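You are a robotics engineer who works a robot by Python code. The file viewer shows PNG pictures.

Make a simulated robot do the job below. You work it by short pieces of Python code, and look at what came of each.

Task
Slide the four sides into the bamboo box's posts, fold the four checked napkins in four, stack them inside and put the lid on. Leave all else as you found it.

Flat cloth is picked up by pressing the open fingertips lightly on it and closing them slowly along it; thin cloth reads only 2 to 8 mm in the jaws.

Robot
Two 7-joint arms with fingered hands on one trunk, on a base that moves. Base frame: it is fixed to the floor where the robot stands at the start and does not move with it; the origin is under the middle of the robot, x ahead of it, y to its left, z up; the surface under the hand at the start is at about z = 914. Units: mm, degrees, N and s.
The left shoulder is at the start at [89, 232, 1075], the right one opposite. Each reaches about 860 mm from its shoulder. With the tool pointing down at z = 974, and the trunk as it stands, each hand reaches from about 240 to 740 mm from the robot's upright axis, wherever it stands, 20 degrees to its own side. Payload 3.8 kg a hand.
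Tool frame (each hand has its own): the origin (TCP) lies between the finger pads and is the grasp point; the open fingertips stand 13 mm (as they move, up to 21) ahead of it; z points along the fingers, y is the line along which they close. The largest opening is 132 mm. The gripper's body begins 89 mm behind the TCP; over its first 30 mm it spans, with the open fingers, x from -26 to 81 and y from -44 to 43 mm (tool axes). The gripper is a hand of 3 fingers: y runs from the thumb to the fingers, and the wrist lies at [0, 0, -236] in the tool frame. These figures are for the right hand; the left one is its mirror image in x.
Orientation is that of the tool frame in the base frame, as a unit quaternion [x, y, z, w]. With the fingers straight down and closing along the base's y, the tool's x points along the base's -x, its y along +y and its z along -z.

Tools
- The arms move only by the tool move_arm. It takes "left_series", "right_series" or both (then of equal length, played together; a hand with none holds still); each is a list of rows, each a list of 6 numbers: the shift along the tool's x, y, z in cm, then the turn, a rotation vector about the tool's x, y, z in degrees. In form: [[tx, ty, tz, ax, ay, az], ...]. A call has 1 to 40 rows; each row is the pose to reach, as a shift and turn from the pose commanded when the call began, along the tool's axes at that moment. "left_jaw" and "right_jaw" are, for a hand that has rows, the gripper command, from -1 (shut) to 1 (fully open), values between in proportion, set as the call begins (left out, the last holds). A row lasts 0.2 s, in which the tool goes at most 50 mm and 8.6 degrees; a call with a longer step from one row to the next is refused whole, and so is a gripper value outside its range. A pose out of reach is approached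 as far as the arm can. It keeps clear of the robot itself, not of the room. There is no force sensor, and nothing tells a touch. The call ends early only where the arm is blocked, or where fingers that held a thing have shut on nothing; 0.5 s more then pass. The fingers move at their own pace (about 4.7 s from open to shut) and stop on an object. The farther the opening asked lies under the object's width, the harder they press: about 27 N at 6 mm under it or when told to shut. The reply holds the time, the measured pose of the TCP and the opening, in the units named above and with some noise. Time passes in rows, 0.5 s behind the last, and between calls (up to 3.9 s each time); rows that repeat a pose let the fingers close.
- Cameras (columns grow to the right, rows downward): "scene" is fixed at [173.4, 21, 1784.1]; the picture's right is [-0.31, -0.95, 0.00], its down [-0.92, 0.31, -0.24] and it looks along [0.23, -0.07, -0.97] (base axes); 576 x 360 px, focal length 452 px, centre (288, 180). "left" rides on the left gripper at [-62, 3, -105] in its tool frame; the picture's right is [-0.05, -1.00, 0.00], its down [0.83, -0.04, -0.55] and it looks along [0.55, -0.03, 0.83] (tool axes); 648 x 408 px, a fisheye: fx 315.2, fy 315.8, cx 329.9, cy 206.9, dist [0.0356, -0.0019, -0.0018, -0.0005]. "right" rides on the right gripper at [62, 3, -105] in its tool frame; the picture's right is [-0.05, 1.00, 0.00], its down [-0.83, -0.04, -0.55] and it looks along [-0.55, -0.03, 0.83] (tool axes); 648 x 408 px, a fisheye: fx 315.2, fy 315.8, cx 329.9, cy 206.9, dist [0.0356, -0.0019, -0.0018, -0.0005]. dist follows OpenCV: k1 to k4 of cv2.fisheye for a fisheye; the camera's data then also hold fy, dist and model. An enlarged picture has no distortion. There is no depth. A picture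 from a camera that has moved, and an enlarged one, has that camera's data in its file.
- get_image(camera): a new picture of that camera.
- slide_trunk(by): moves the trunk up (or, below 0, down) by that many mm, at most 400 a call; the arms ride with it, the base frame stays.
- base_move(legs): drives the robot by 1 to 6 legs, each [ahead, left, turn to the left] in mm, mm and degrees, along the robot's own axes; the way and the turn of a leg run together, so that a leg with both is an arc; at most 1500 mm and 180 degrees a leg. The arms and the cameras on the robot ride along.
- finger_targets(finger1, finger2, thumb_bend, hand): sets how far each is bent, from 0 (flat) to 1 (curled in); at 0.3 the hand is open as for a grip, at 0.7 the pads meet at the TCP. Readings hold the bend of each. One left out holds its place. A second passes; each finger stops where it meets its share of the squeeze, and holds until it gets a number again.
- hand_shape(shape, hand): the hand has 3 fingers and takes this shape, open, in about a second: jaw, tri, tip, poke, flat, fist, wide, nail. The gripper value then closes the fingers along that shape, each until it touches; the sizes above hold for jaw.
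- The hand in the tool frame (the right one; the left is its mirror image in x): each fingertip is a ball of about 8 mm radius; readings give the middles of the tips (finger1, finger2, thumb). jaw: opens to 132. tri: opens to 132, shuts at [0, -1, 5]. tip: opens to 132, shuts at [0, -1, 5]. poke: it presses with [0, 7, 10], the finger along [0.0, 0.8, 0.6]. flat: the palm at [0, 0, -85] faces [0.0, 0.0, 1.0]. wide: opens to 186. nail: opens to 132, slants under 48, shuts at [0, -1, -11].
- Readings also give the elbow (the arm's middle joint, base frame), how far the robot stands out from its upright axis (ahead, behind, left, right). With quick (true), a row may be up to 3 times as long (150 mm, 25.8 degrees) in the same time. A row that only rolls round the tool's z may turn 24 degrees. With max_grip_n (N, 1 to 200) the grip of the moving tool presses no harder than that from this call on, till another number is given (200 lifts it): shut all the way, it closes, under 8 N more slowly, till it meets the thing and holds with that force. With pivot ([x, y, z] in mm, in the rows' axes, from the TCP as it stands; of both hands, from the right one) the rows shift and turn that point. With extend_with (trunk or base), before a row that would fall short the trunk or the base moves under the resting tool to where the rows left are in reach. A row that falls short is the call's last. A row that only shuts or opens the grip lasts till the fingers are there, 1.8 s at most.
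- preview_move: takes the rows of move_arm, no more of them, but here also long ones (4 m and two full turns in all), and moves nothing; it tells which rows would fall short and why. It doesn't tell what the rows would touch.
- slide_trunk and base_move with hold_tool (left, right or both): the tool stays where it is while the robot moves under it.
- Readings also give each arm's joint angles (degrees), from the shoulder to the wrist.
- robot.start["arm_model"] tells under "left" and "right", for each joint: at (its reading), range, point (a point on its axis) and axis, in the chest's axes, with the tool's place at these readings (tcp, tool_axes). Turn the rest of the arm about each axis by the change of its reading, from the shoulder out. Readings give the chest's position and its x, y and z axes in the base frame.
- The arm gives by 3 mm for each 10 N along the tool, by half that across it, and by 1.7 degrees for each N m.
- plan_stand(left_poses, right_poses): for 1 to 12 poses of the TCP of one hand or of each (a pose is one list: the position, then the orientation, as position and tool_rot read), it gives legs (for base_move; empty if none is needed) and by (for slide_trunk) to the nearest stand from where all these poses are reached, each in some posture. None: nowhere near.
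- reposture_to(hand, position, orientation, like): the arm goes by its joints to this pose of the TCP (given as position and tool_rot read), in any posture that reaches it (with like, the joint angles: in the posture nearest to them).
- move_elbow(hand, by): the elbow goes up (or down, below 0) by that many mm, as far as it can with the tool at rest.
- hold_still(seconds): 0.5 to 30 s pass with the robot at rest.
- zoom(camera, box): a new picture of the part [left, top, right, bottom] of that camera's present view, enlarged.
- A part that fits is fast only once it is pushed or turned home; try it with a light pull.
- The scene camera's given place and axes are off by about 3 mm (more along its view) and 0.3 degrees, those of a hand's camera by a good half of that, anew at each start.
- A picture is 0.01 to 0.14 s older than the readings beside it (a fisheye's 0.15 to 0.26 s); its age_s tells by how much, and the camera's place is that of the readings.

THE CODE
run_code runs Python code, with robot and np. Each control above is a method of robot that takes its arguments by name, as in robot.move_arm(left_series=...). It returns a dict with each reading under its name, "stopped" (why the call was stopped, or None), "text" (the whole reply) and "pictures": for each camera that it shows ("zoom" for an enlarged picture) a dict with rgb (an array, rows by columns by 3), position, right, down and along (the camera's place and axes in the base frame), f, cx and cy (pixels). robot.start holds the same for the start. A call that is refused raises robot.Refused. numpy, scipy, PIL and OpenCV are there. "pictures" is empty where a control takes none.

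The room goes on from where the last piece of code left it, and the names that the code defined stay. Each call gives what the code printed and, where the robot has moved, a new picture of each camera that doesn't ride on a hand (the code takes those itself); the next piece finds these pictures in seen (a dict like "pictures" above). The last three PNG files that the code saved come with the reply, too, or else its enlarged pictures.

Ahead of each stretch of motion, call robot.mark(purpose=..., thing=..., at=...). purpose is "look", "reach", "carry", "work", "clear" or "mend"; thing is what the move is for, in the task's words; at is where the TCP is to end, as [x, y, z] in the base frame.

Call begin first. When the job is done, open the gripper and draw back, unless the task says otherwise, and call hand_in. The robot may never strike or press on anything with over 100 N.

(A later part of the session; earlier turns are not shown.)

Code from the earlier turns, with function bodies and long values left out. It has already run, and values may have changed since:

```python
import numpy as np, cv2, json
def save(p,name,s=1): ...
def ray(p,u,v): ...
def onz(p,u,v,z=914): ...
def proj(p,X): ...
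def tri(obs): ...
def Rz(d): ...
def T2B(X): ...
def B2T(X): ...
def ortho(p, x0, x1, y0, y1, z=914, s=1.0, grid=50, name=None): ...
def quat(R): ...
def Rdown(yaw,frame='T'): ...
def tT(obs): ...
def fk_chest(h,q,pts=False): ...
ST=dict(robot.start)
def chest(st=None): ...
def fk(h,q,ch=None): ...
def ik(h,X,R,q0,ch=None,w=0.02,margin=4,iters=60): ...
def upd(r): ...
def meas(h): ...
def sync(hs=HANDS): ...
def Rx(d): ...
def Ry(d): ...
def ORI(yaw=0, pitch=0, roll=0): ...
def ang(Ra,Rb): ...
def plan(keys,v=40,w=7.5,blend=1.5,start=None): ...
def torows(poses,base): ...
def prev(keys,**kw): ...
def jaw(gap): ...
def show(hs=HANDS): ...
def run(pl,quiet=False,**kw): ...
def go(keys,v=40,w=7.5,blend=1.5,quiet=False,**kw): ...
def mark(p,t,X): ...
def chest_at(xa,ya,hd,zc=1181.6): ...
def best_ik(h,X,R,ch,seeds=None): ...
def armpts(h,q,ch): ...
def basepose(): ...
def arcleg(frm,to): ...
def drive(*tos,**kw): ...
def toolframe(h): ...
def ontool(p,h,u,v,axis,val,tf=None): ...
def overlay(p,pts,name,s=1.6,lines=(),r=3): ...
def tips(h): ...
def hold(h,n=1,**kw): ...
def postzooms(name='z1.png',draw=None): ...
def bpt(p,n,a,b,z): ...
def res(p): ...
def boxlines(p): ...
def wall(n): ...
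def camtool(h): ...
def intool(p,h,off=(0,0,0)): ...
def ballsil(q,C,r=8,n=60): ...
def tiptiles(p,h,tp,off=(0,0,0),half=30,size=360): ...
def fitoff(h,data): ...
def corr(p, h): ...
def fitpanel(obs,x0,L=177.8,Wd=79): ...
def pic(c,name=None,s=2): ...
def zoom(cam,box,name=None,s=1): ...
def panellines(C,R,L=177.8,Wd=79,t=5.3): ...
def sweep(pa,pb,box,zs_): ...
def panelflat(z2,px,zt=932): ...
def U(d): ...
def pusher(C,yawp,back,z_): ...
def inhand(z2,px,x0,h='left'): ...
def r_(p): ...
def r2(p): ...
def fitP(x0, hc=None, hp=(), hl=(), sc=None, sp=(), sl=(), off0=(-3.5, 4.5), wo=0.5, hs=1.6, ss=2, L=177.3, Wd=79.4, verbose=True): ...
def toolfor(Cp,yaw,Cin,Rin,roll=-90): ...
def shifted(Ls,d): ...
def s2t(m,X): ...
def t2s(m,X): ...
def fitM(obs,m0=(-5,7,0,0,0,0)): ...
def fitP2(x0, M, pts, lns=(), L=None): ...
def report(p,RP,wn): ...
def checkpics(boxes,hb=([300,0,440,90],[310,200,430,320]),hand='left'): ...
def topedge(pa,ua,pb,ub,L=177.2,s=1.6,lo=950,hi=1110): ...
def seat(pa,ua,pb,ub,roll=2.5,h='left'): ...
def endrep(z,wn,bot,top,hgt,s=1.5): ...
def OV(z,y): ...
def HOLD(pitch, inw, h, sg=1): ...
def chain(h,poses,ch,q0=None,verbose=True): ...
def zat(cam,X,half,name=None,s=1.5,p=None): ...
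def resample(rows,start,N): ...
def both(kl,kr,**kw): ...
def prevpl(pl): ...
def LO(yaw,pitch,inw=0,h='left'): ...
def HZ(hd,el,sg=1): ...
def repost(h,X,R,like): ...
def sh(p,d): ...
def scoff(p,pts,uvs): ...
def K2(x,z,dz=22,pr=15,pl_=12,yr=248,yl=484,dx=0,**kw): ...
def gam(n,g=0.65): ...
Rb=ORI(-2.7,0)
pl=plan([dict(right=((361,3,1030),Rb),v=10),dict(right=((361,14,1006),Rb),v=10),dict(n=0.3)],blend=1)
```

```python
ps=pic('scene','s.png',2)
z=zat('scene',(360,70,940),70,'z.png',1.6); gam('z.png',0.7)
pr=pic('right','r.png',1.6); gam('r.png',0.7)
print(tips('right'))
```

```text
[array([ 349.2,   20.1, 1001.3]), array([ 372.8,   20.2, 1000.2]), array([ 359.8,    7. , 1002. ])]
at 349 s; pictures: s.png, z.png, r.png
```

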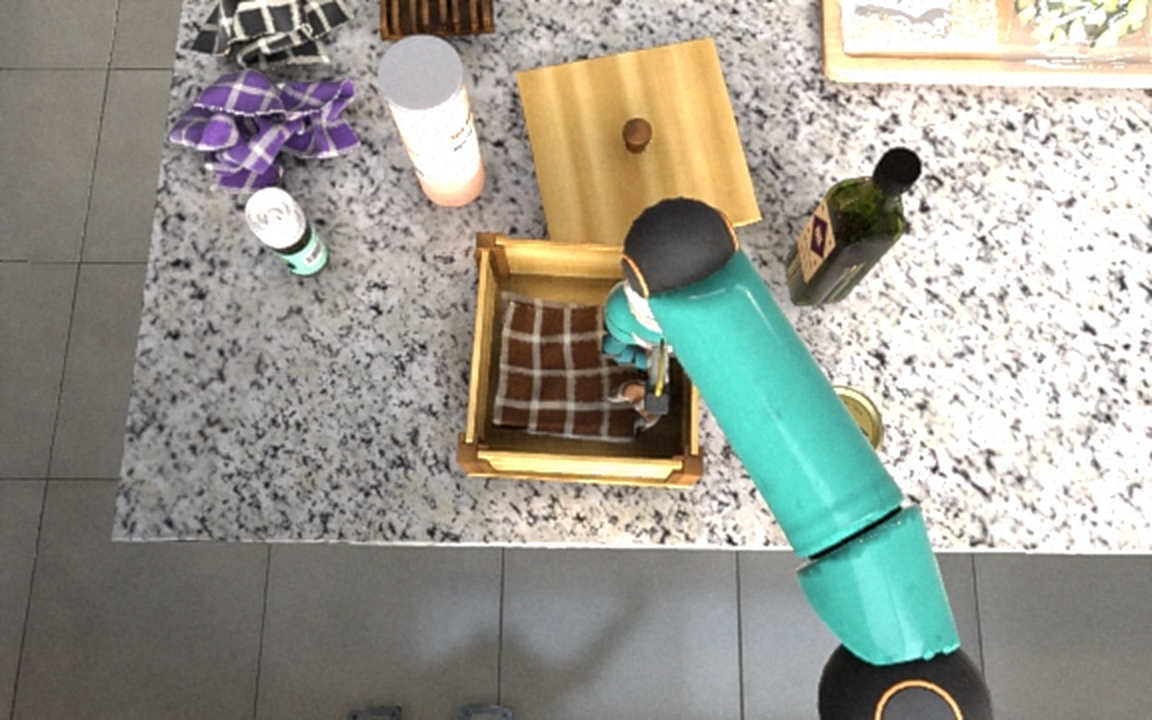

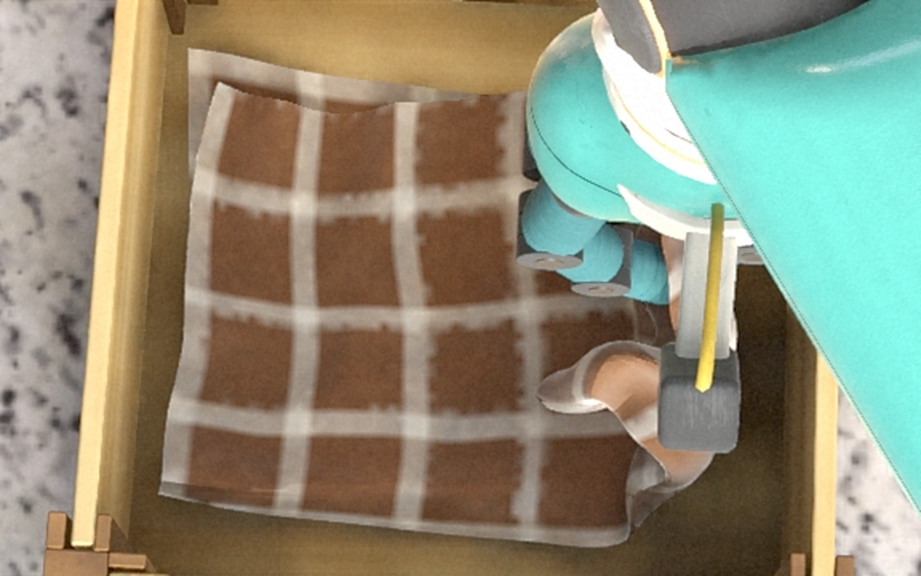

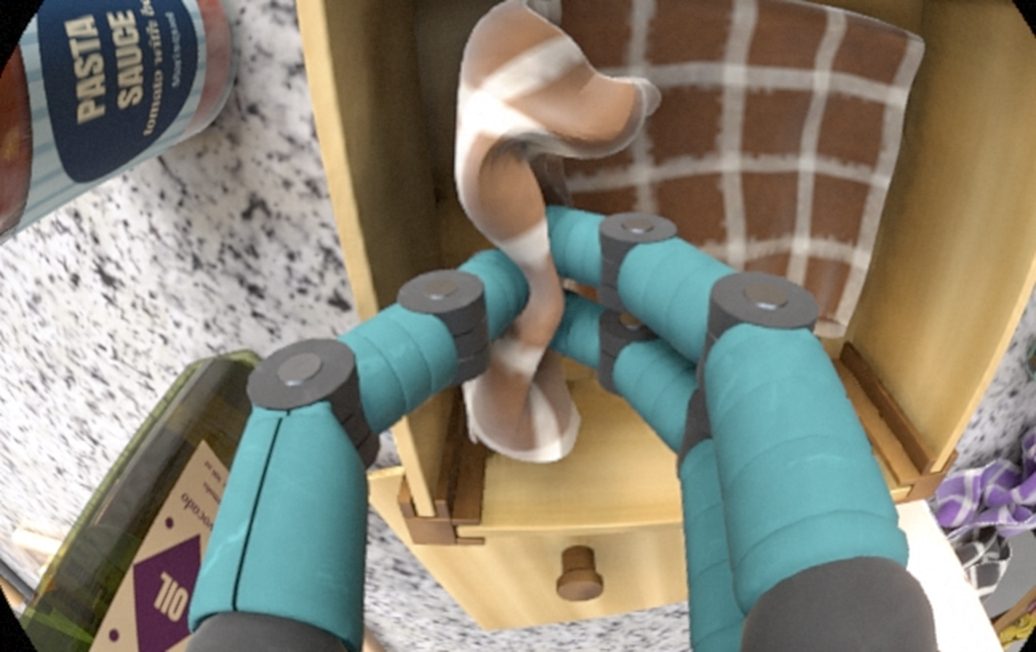

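```python
Rb=ORI(-2.7,0)
mark('work','brown napkin',(364,84,952))
r=go([dict(right=((362,45,990),Rb)),dict(right=((363,72,967),Rb)),dict(right=((364,86,955),Rb))],v=14)
```

```text
right T [363.8  86.  955.5] err [-0.2 -0.   0.5] aerr 0.3 gap 0.0 q [ 89  62 -80  81  97 -83 -49] elb [ 114.  -77. 1224.]
at 351 s; pictures: scene
```

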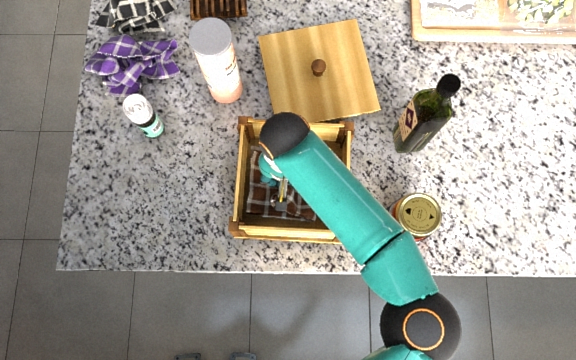

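```python
z=zat('scene',(360,70,940),70,'z.png',1.6); gam('z.png',0.7)
pr=pic('right','r.png',1.6); gam('r.png',0.7)
print(tips('right'))
```

```text
[array([352. ,  92.1, 950.7]), array([375.7,  92.1, 949.5]), array([362.6,  78.9, 951.3])]
at 351 s; pictures: z.png, r.png
```

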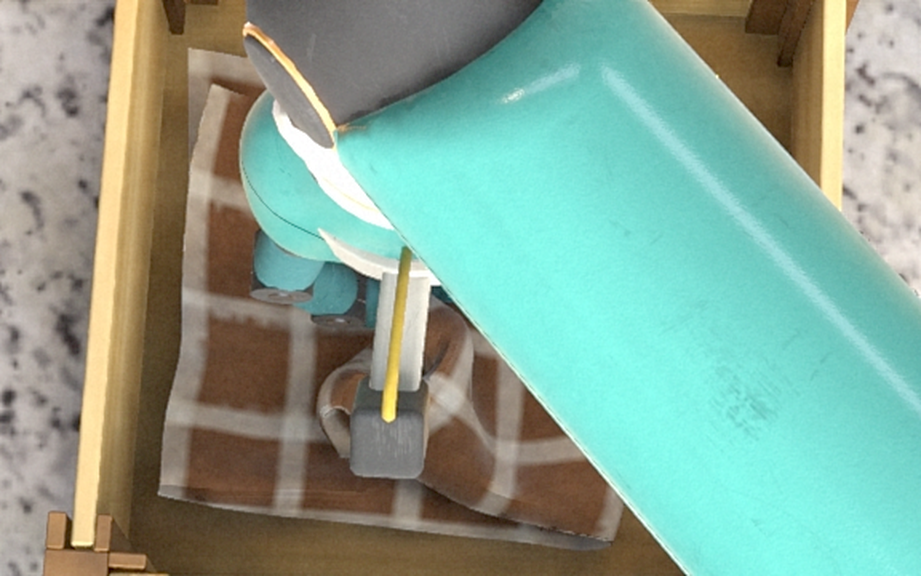

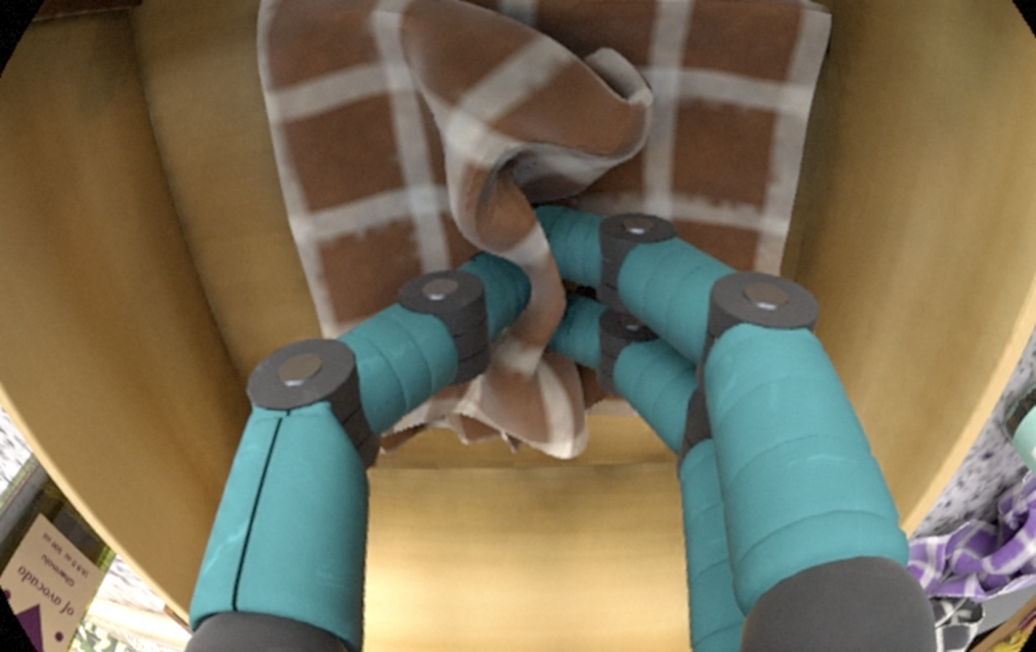

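```python
z=zoom('right',[220,0,460,200],'z.png',1.5); gam('z.png',0.7)
z2=zoom('right',[220,150,460,330],'z2.png',1.5); gam('z2.png',0.7)
im=ortho(pr,260,470,-20,190,z=934,s=4,name='o.png'); gam('o.png',0.7)
```

```text
at 351 s; pictures: z.png, z2.png, o.png
```

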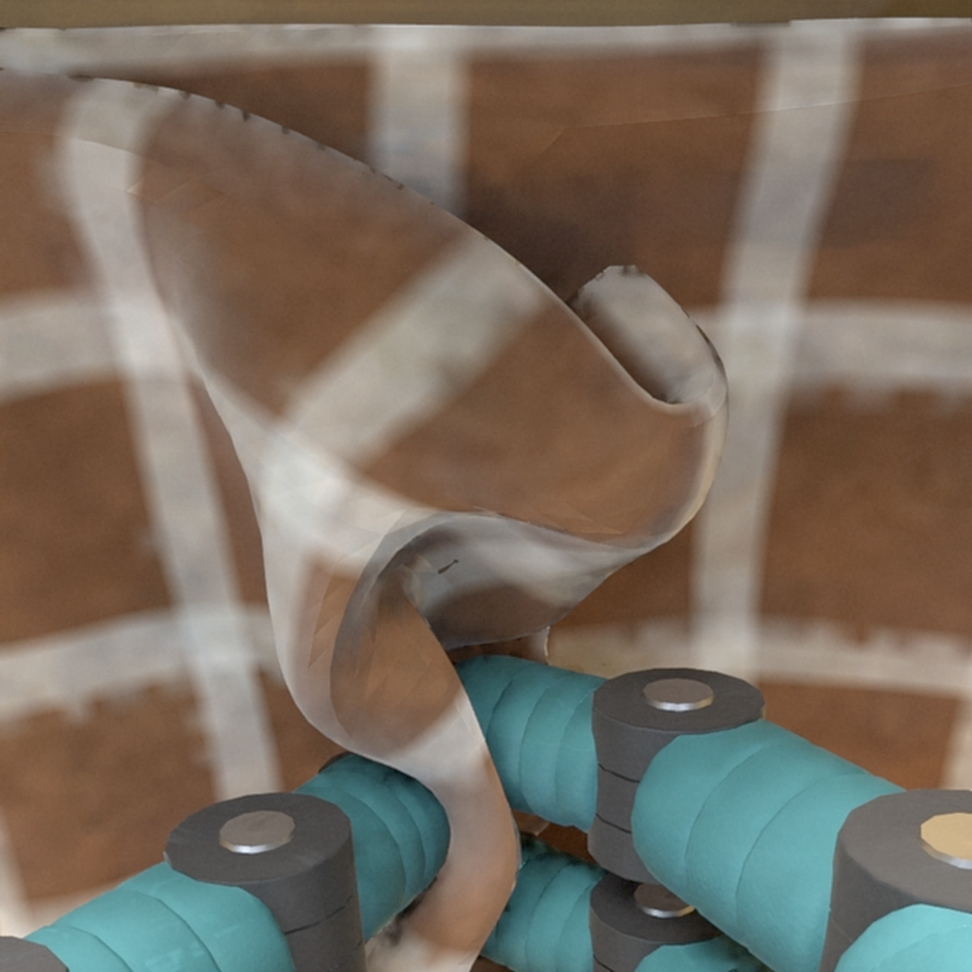

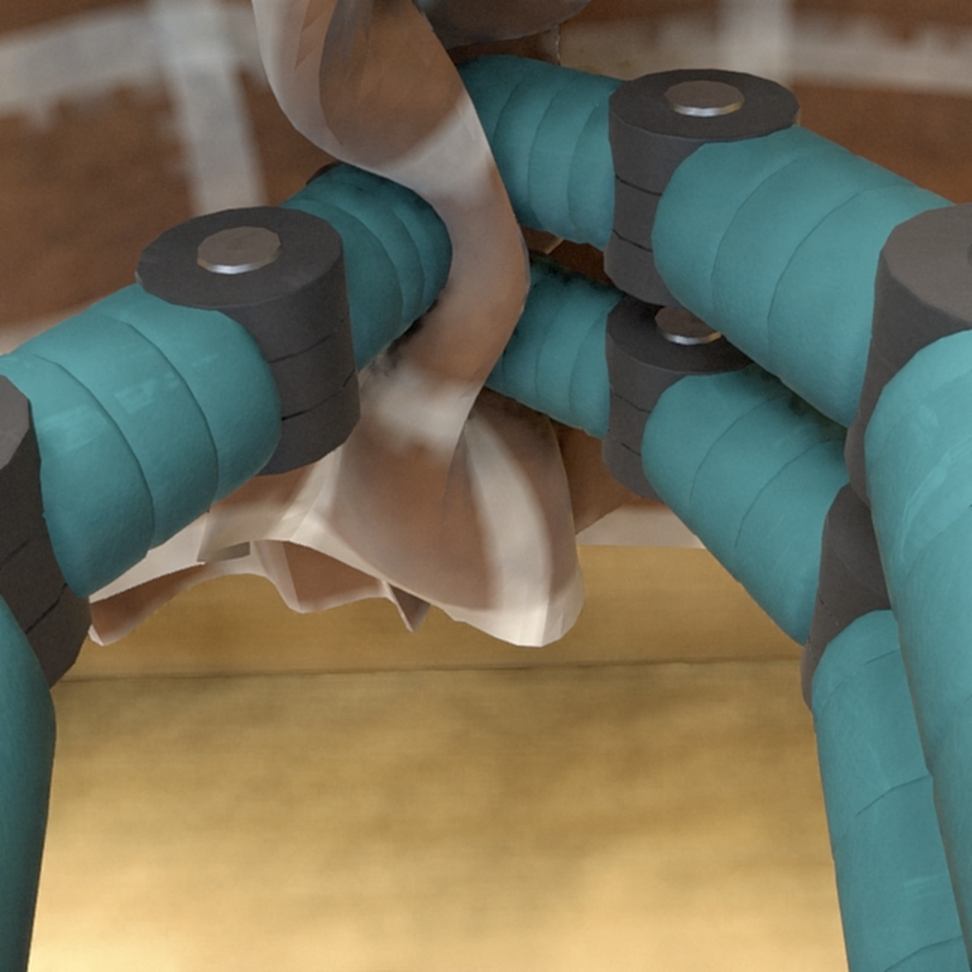

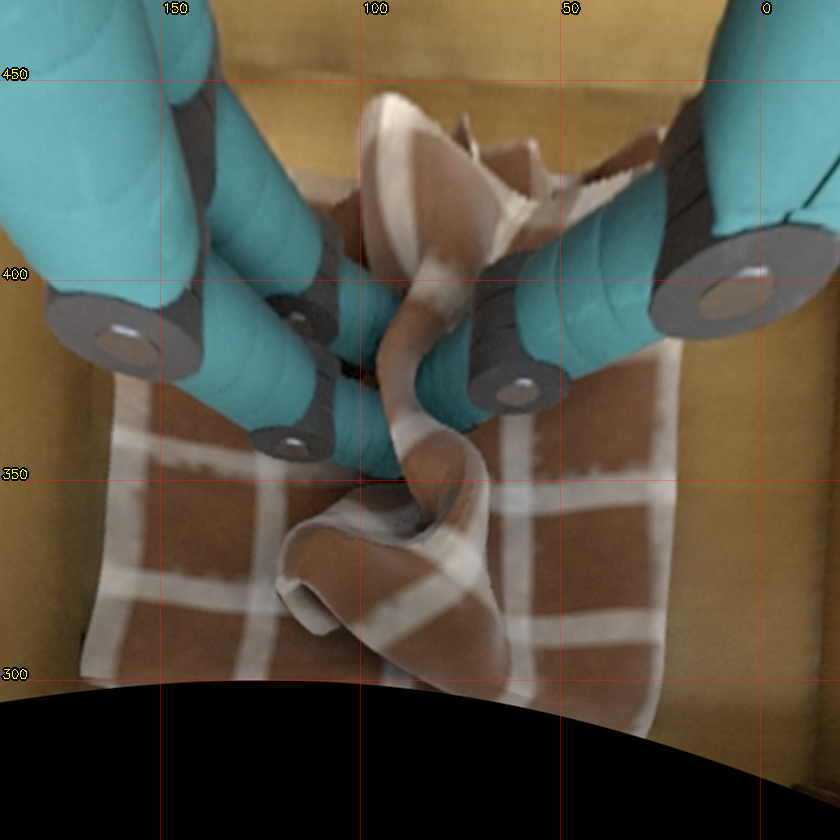

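```python
mark('work','brown napkin',(364,85,946))
r=go([dict(right=((364,84,946),Rb))],v=5,blend=1)
print(tips('right'),ST['right_fingertips'])
```

```text
right T [363.8  85.3 948. ] err [-0.2  1.3  2. ] aerr 0.4 gap 0.0 q [ 88  62 -80  81  97 -82 -49] elb [ 114.  -77. 1220.]
[array([352. ,  91.4, 943.2]), array([375.7,  91.5, 942.1]), array([362.6,  78.3, 943.8])] [[12.1, 5.5, 4.8], [-11.5, 6.7, 6.0], [0.9, -7.1, 4.2]]
at 352 s; pictures: scene
```

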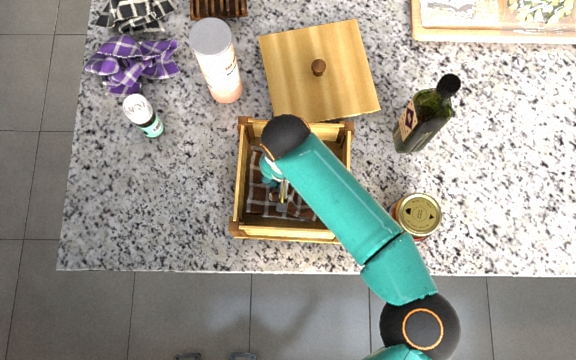

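```python
pl={'right':[(np.array([364+ (y-84)*0.047,y,946.8]),Rb) for y in [85,87,90,93,96,99,102,105,107,107]]}
mark('work','brown napkin',(365,107,947))
r=run(pl,right_jaw=jaw(48))
print(tips('right'),ST['right_fingertips'])
```

```text
right T [365.5 106.5 947. ] err [ 0.4 -0.5  0.2] aerr 0.3 gap 48.2 q [ 88  59 -79  81  96 -82 -46] elb [ 123.  -66. 1218.]
[array([355.5, 139.1, 942. ]), array([379.1, 138.2, 942.3]), array([363.9,  72.8, 942.7])] [[11.5, 32.1, 5.1], [-12.1, 32.3, 4.9], [0.0, -33.8, 4.2]]
at 354 s; pictures: scene
```

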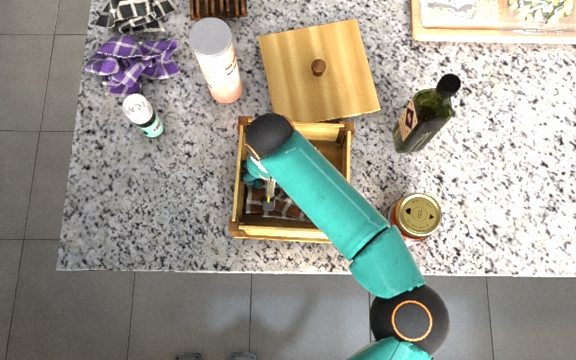

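```python
z=zat('scene',(360,70,940),70,'z.png',1.6); gam('z.png',0.7)
pr=pic('right','r.png',1.6); gam('r.png',0.7)
```

```text
at 354 s; pictures: z.png, r.png
```

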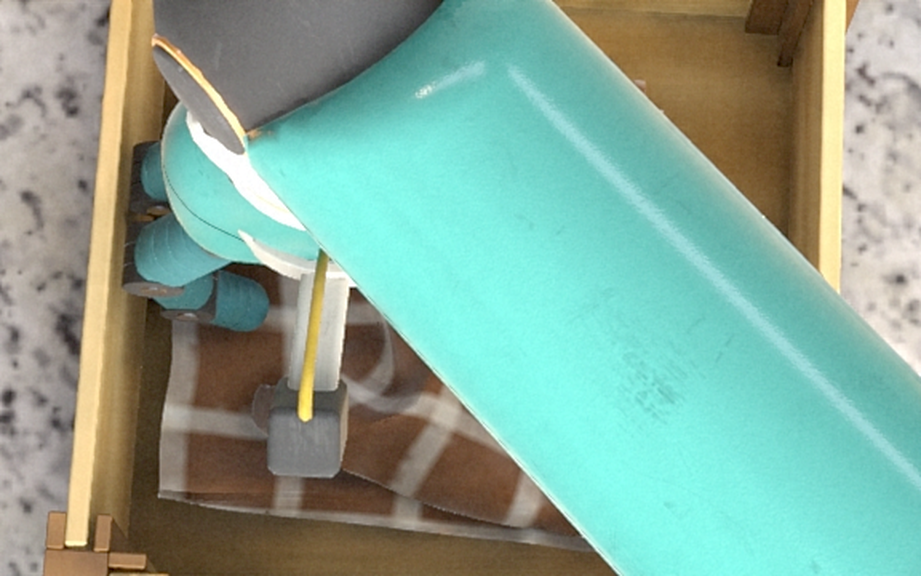

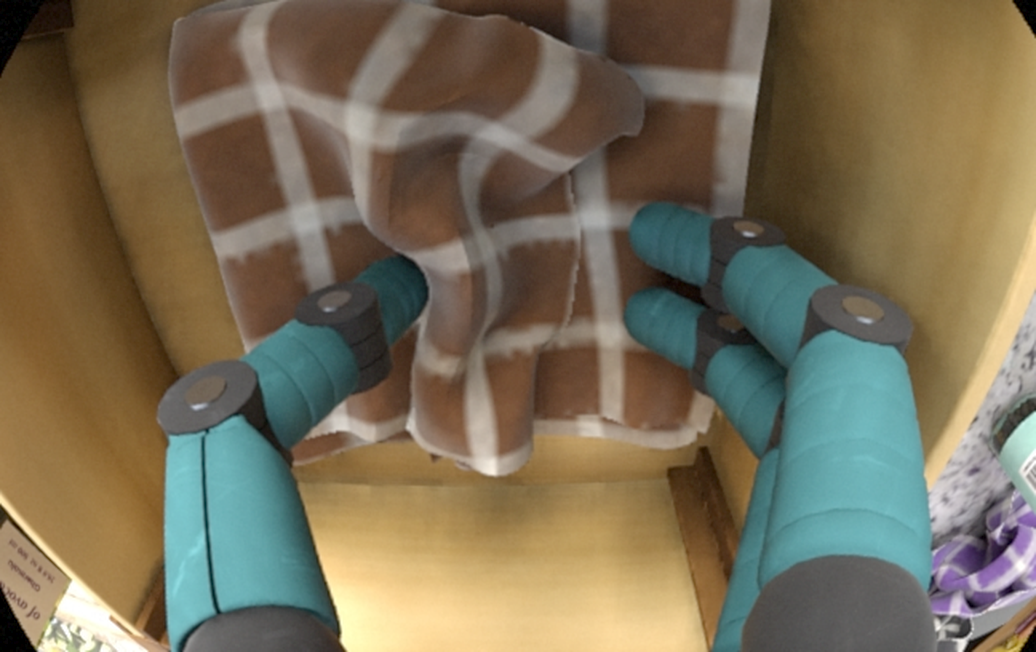

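```python
z=zoom('right',[180,0,440,200],'z.png',1.5); gam('z.png',0.7)
z2=zoom('right',[180,150,440,330],'z2.png',1.5); gam('z2.png',0.7)
im=ortho(pr,260,470,-20,190,z=936,s=4,name='o.png'); gam('o.png',0.7)
```

```text
at 354 s; pictures: z.png, z2.png, o.png
```

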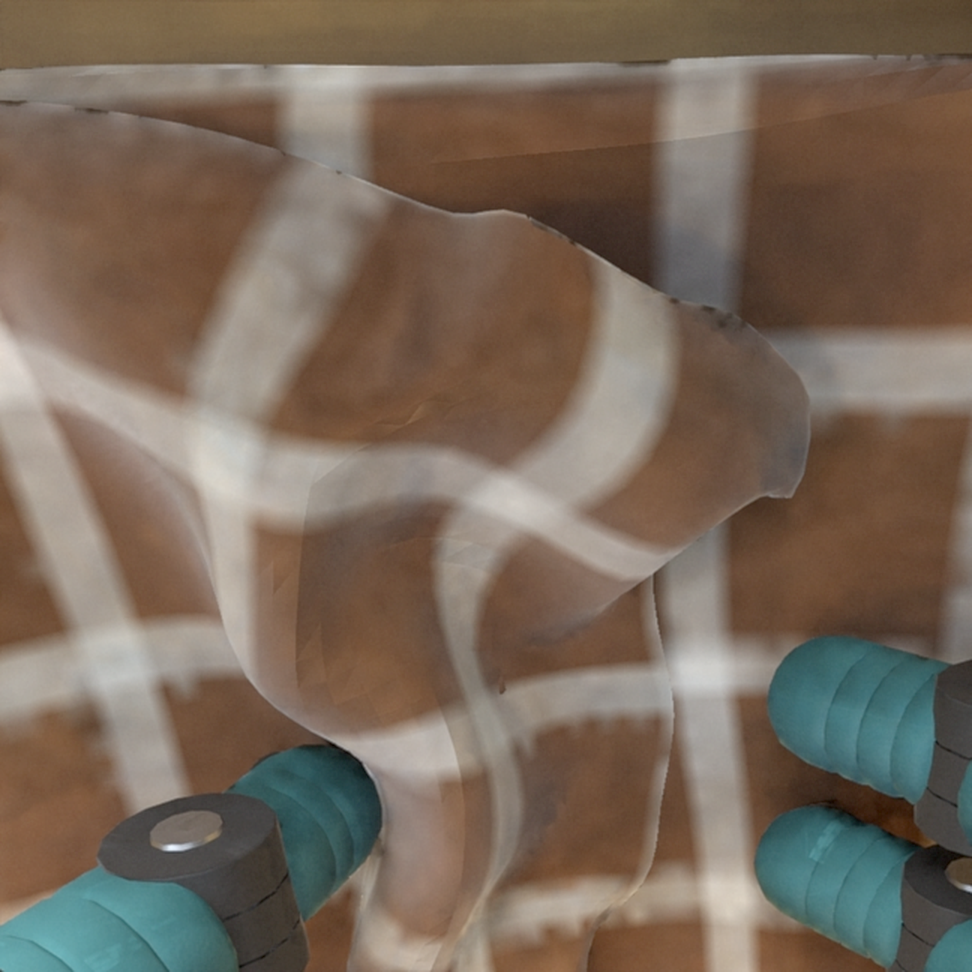

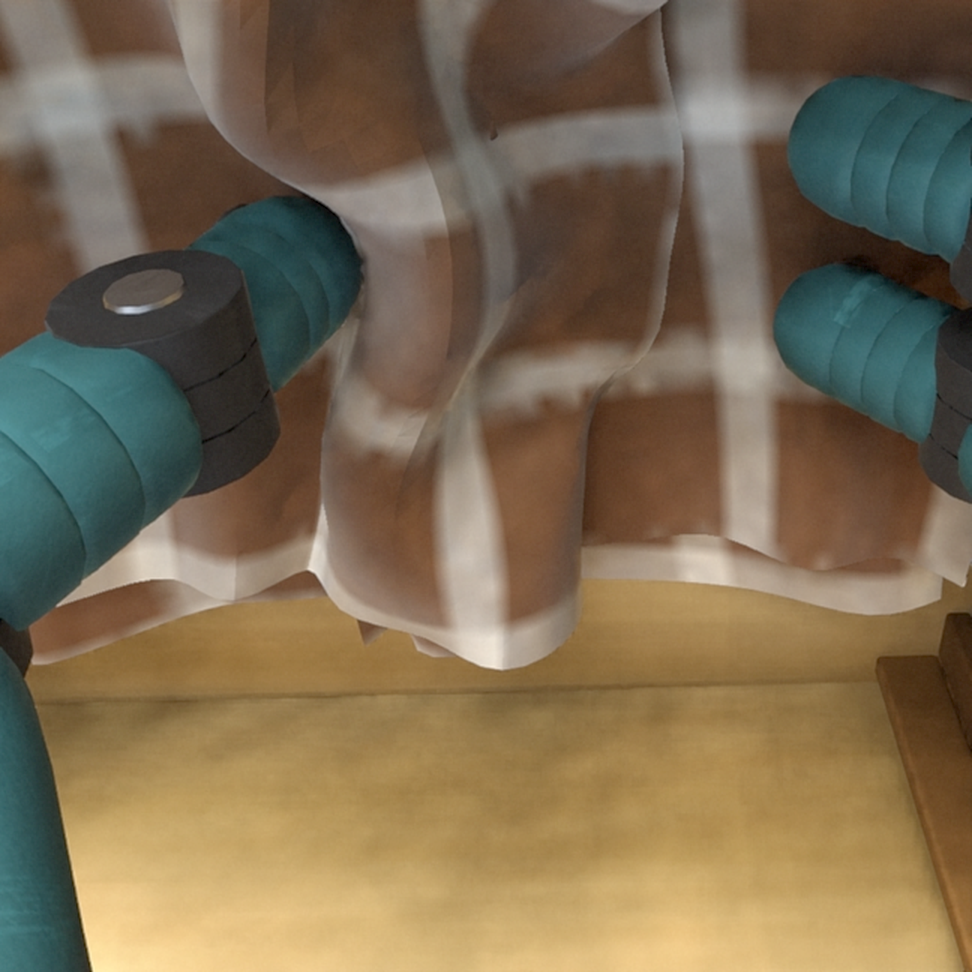

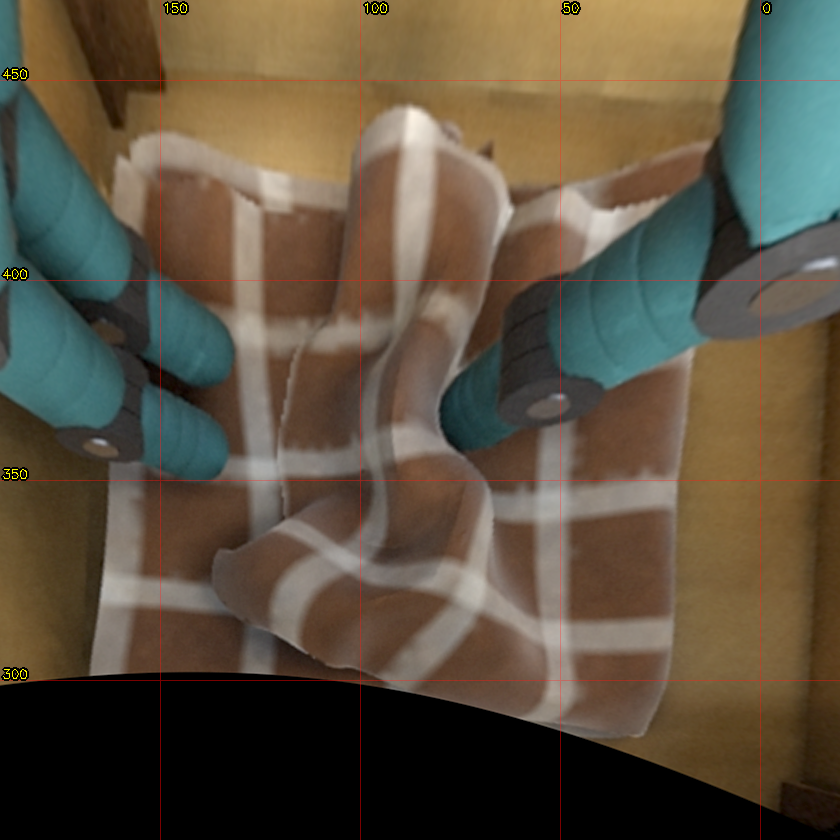

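```python
mark('mend','brown napkin',(375,89,950))
pl={'right':[(np.array([x,y,z]),Rb) for x,y,z in [(367,104,950),(370,99,951),(373,95,951),(375,92,951),(375,90,950.5),(375,89,950.5),(375,89,950.5),(375,89,950.5),(375,89,950.5)]]}
r=run(pl,right_jaw=-1,max_grip_n=15)
print(tips('right'),ST['right_fingertips'])
```

```text
right T [374.9  89.7 950.3] err [-0.1  0.7 -0.2] aerr 0.3 gap 0.0 q [ 88  60 -79  77  96 -83 -50] elb [ 121.  -67. 1218.]
[array([363.4,  96.9, 943.3]), array([386.7,  97.3, 943.9]), array([374.4,  80.4, 944.4])] [[11.8, 6.6, 7.0], [-11.4, 8.1, 6.4], [0.1, -9.4, 5.9]]
at 357 s; pictures: scene
```

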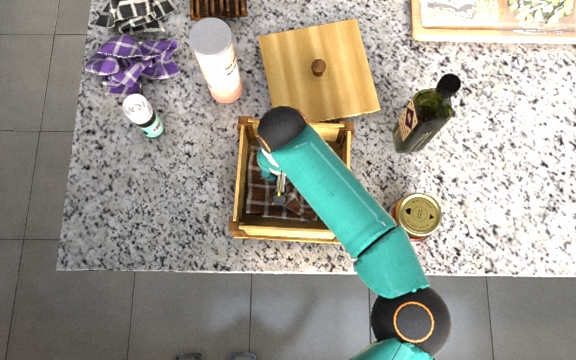

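```python
pr=pic('right','r.png',1.6); gam('r.png',0.7)
```

```text
at 357 s; pictures: r.png
```

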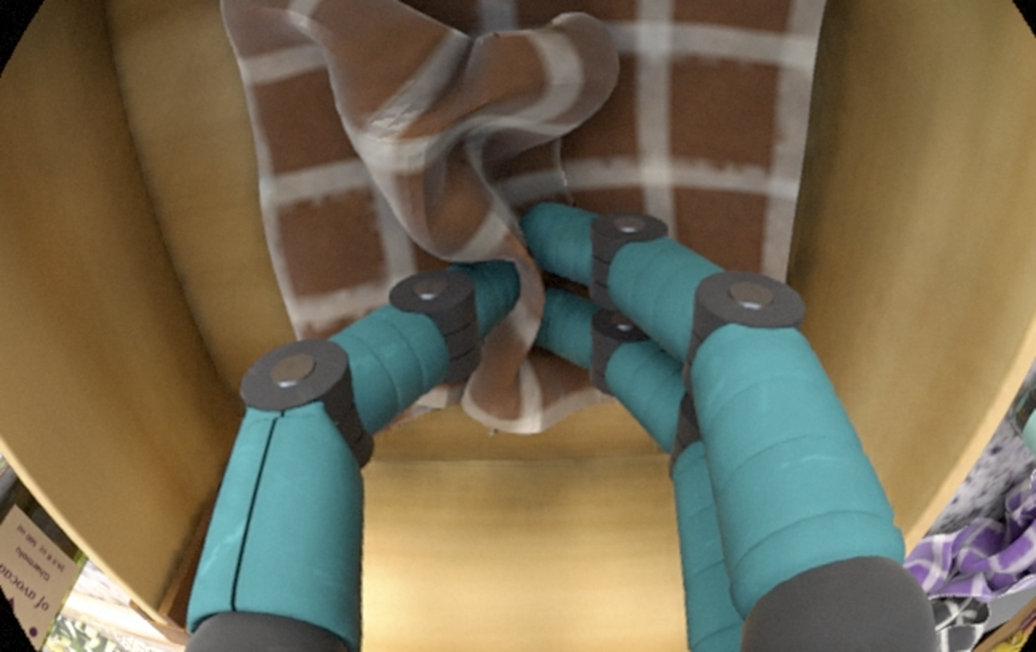

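```python
mark('mend','brown napkin',(374,85,998))
r=go([dict(right=((374,80,975),Rb)),dict(right=((374,85,998),Rb))],v=10)
```

```text
right T [373.6  85.5 998.2] err [-0.4  0.5  0.2] aerr 0.3 gap 0.0 q [ 92  62 -77  77  98 -88 -51] elb [ 117.  -70. 1238.]
at 359 s; pictures: scene
```

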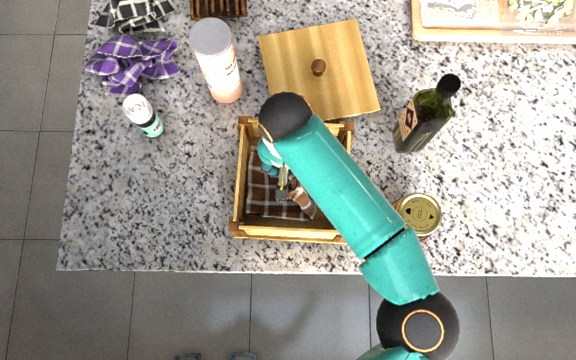

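```python
pr=pic('right','r.png',1.6); gam('r.png',0.7)
z=zat('scene',(360,70,940),70,'z.png',1.6); gam('z.png',0.7)
z2=zoom('right',[200,60,460,330],'z2.png',1.5); gam('z2.png',0.7)
```

```text
at 359 s; pictures: r.png, z.png, z2.png
```

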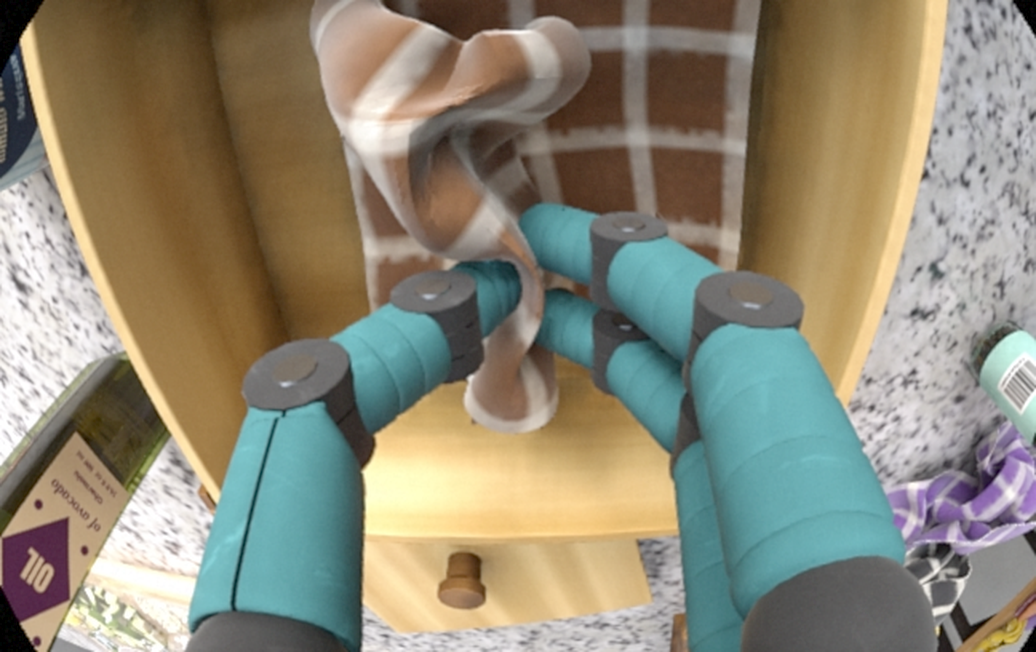

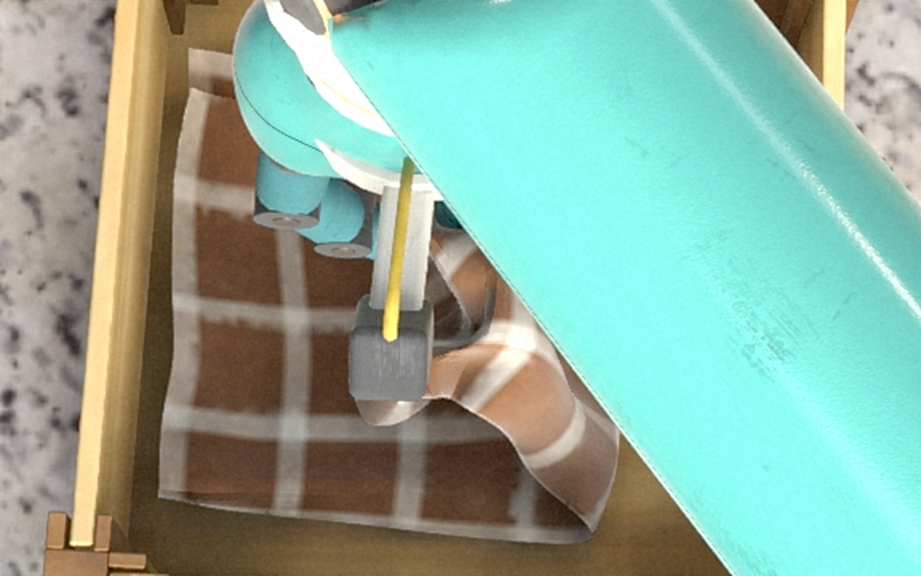

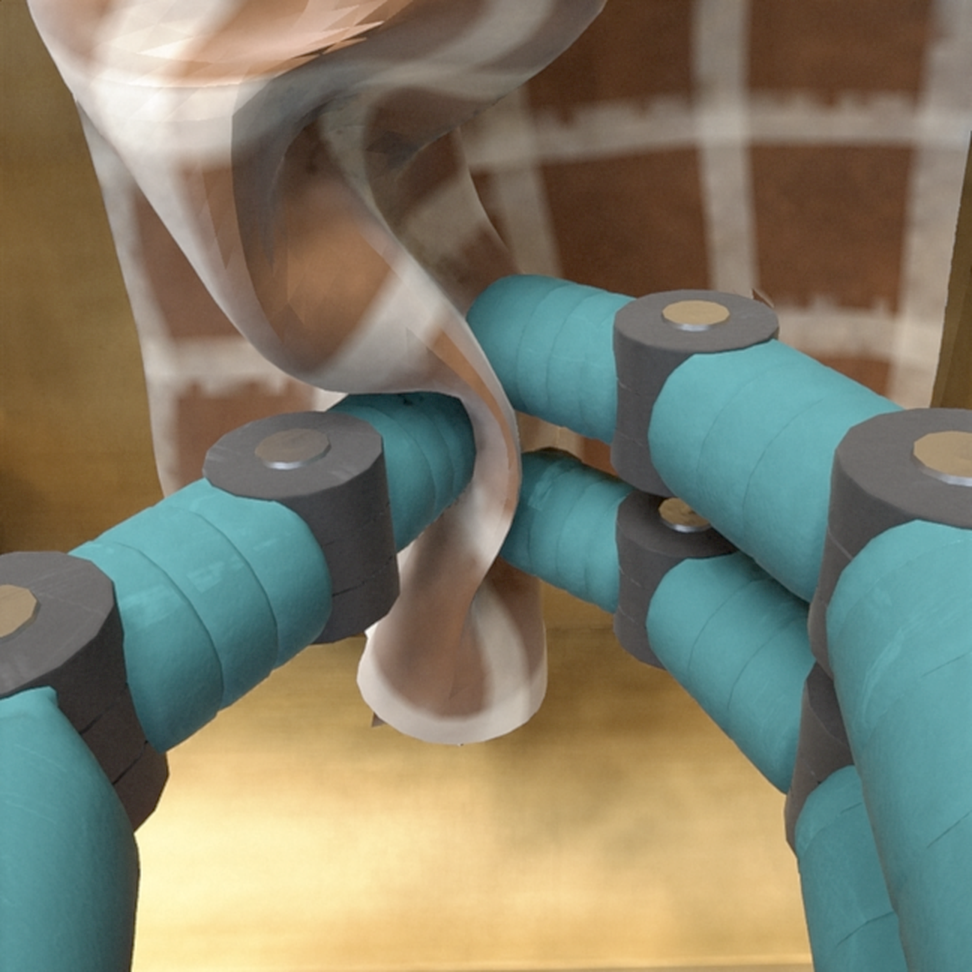

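```python
mark('mend','brown napkin',(372,36,954))
r=go([dict(right=((375,102,988),Rb)),dict(right=((375,100,957),Rb)),dict(right=((374,88,953),Rb)),dict(right=((372,36,954),Rb))],v=12)
```

```text
right T [371.7  36.7 954. ] err [-0.3  0.7  0. ] aerr 0.3 gap 0.0 q [ 86  65 -78  77  97 -84 -56] elb [ 102.  -92. 1219.]
at 362 s; pictures: scene
```

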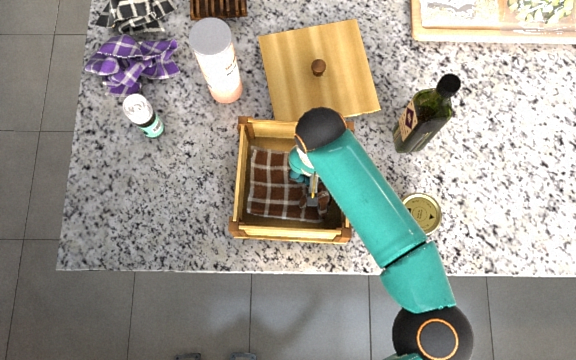

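```python
pr=pic('right','r.png',1.6); gam('r.png',0.7)
z=zat('scene',(360,70,940),70,'z.png',1.6); gam('z.png',0.7)
z2=zoom('right',[200,60,460,330],'z2.png',1.5); gam('z2.png',0.7)
```

```text
at 362 s; pictures: r.png, z.png, z2.png
```

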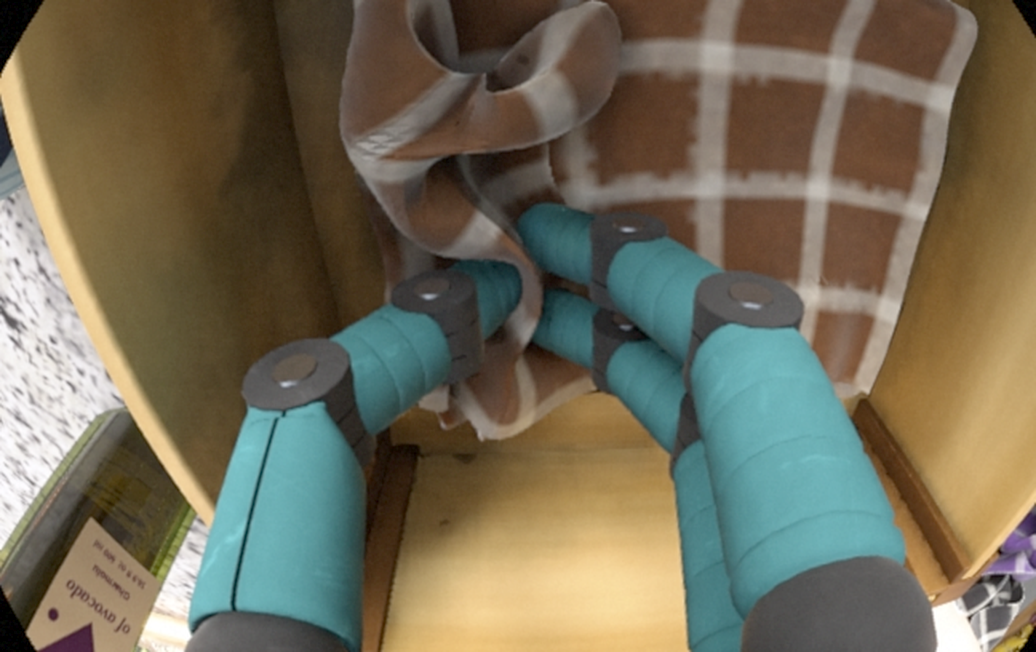

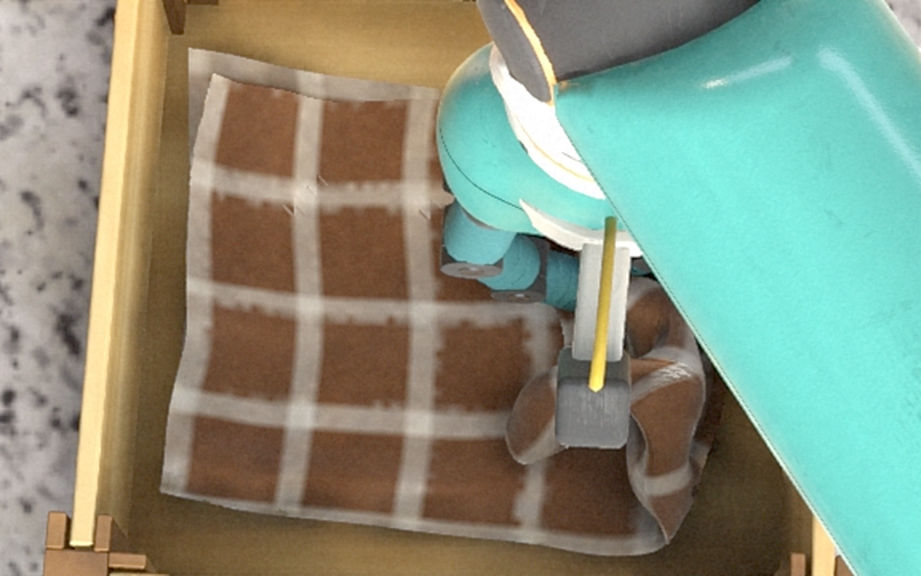

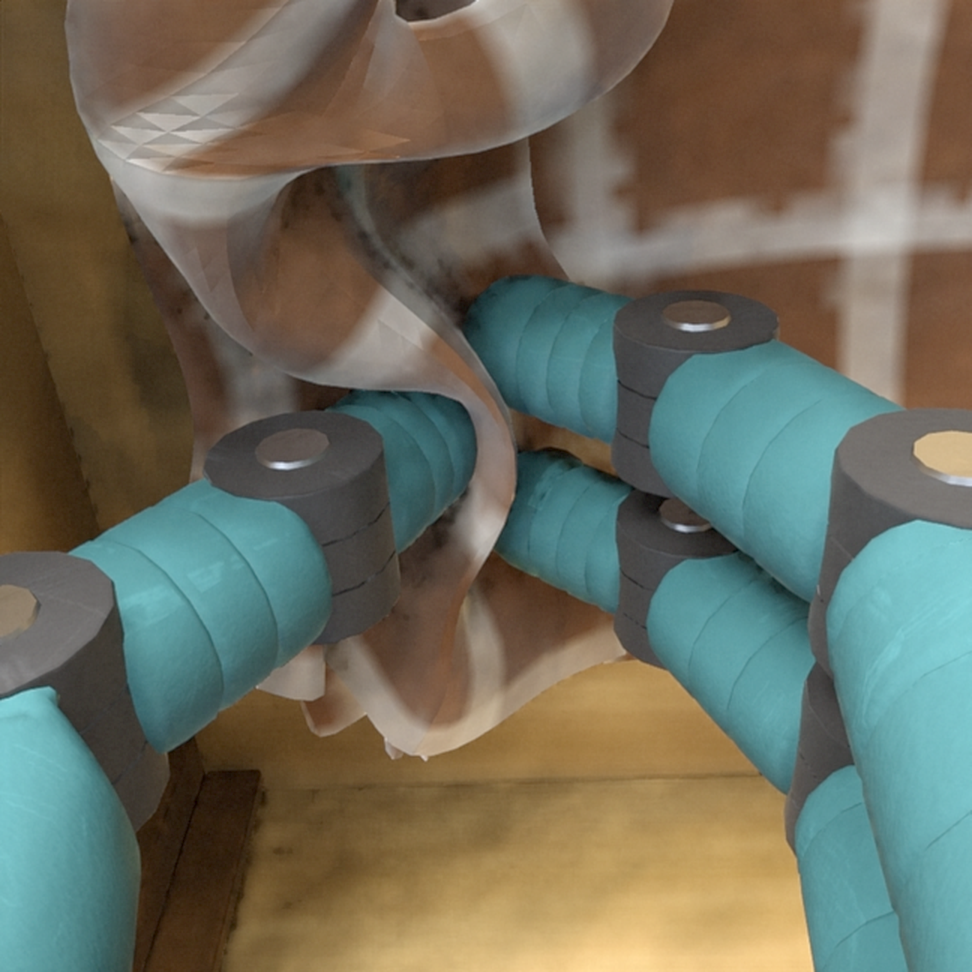

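```python
mark('work','brown napkin',(376,122,970))
r=go([dict(right=((372,40,978),Rb)),dict(right=((373,65,986),Rb)),dict(right=((375,108,981),Rb)),dict(right=((376,122,970),Rb))],v=14)
```

```text
right T [376.2 122.5 970.1] err [0.2 0.5 0.1] aerr 0.3 gap 0.0 q [ 91  57 -78  77  97 -86 -46] elb [ 131.  -50. 1225.]
at 364 s; pictures: scene
```

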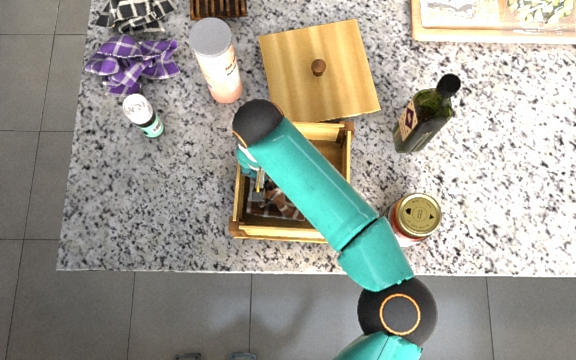

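```python
pr=pic('right','r.png',1.6); gam('r.png',0.7)
z=zat('scene',(360,70,940),70,'z.png',1.6); gam('z.png',0.7)
im=ortho(pr,260,470,-20,190,z=936,s=4,name='o.png'); gam('o.png',0.7)
```

```text
at 364 s; pictures: r.png, z.png, o.png
```

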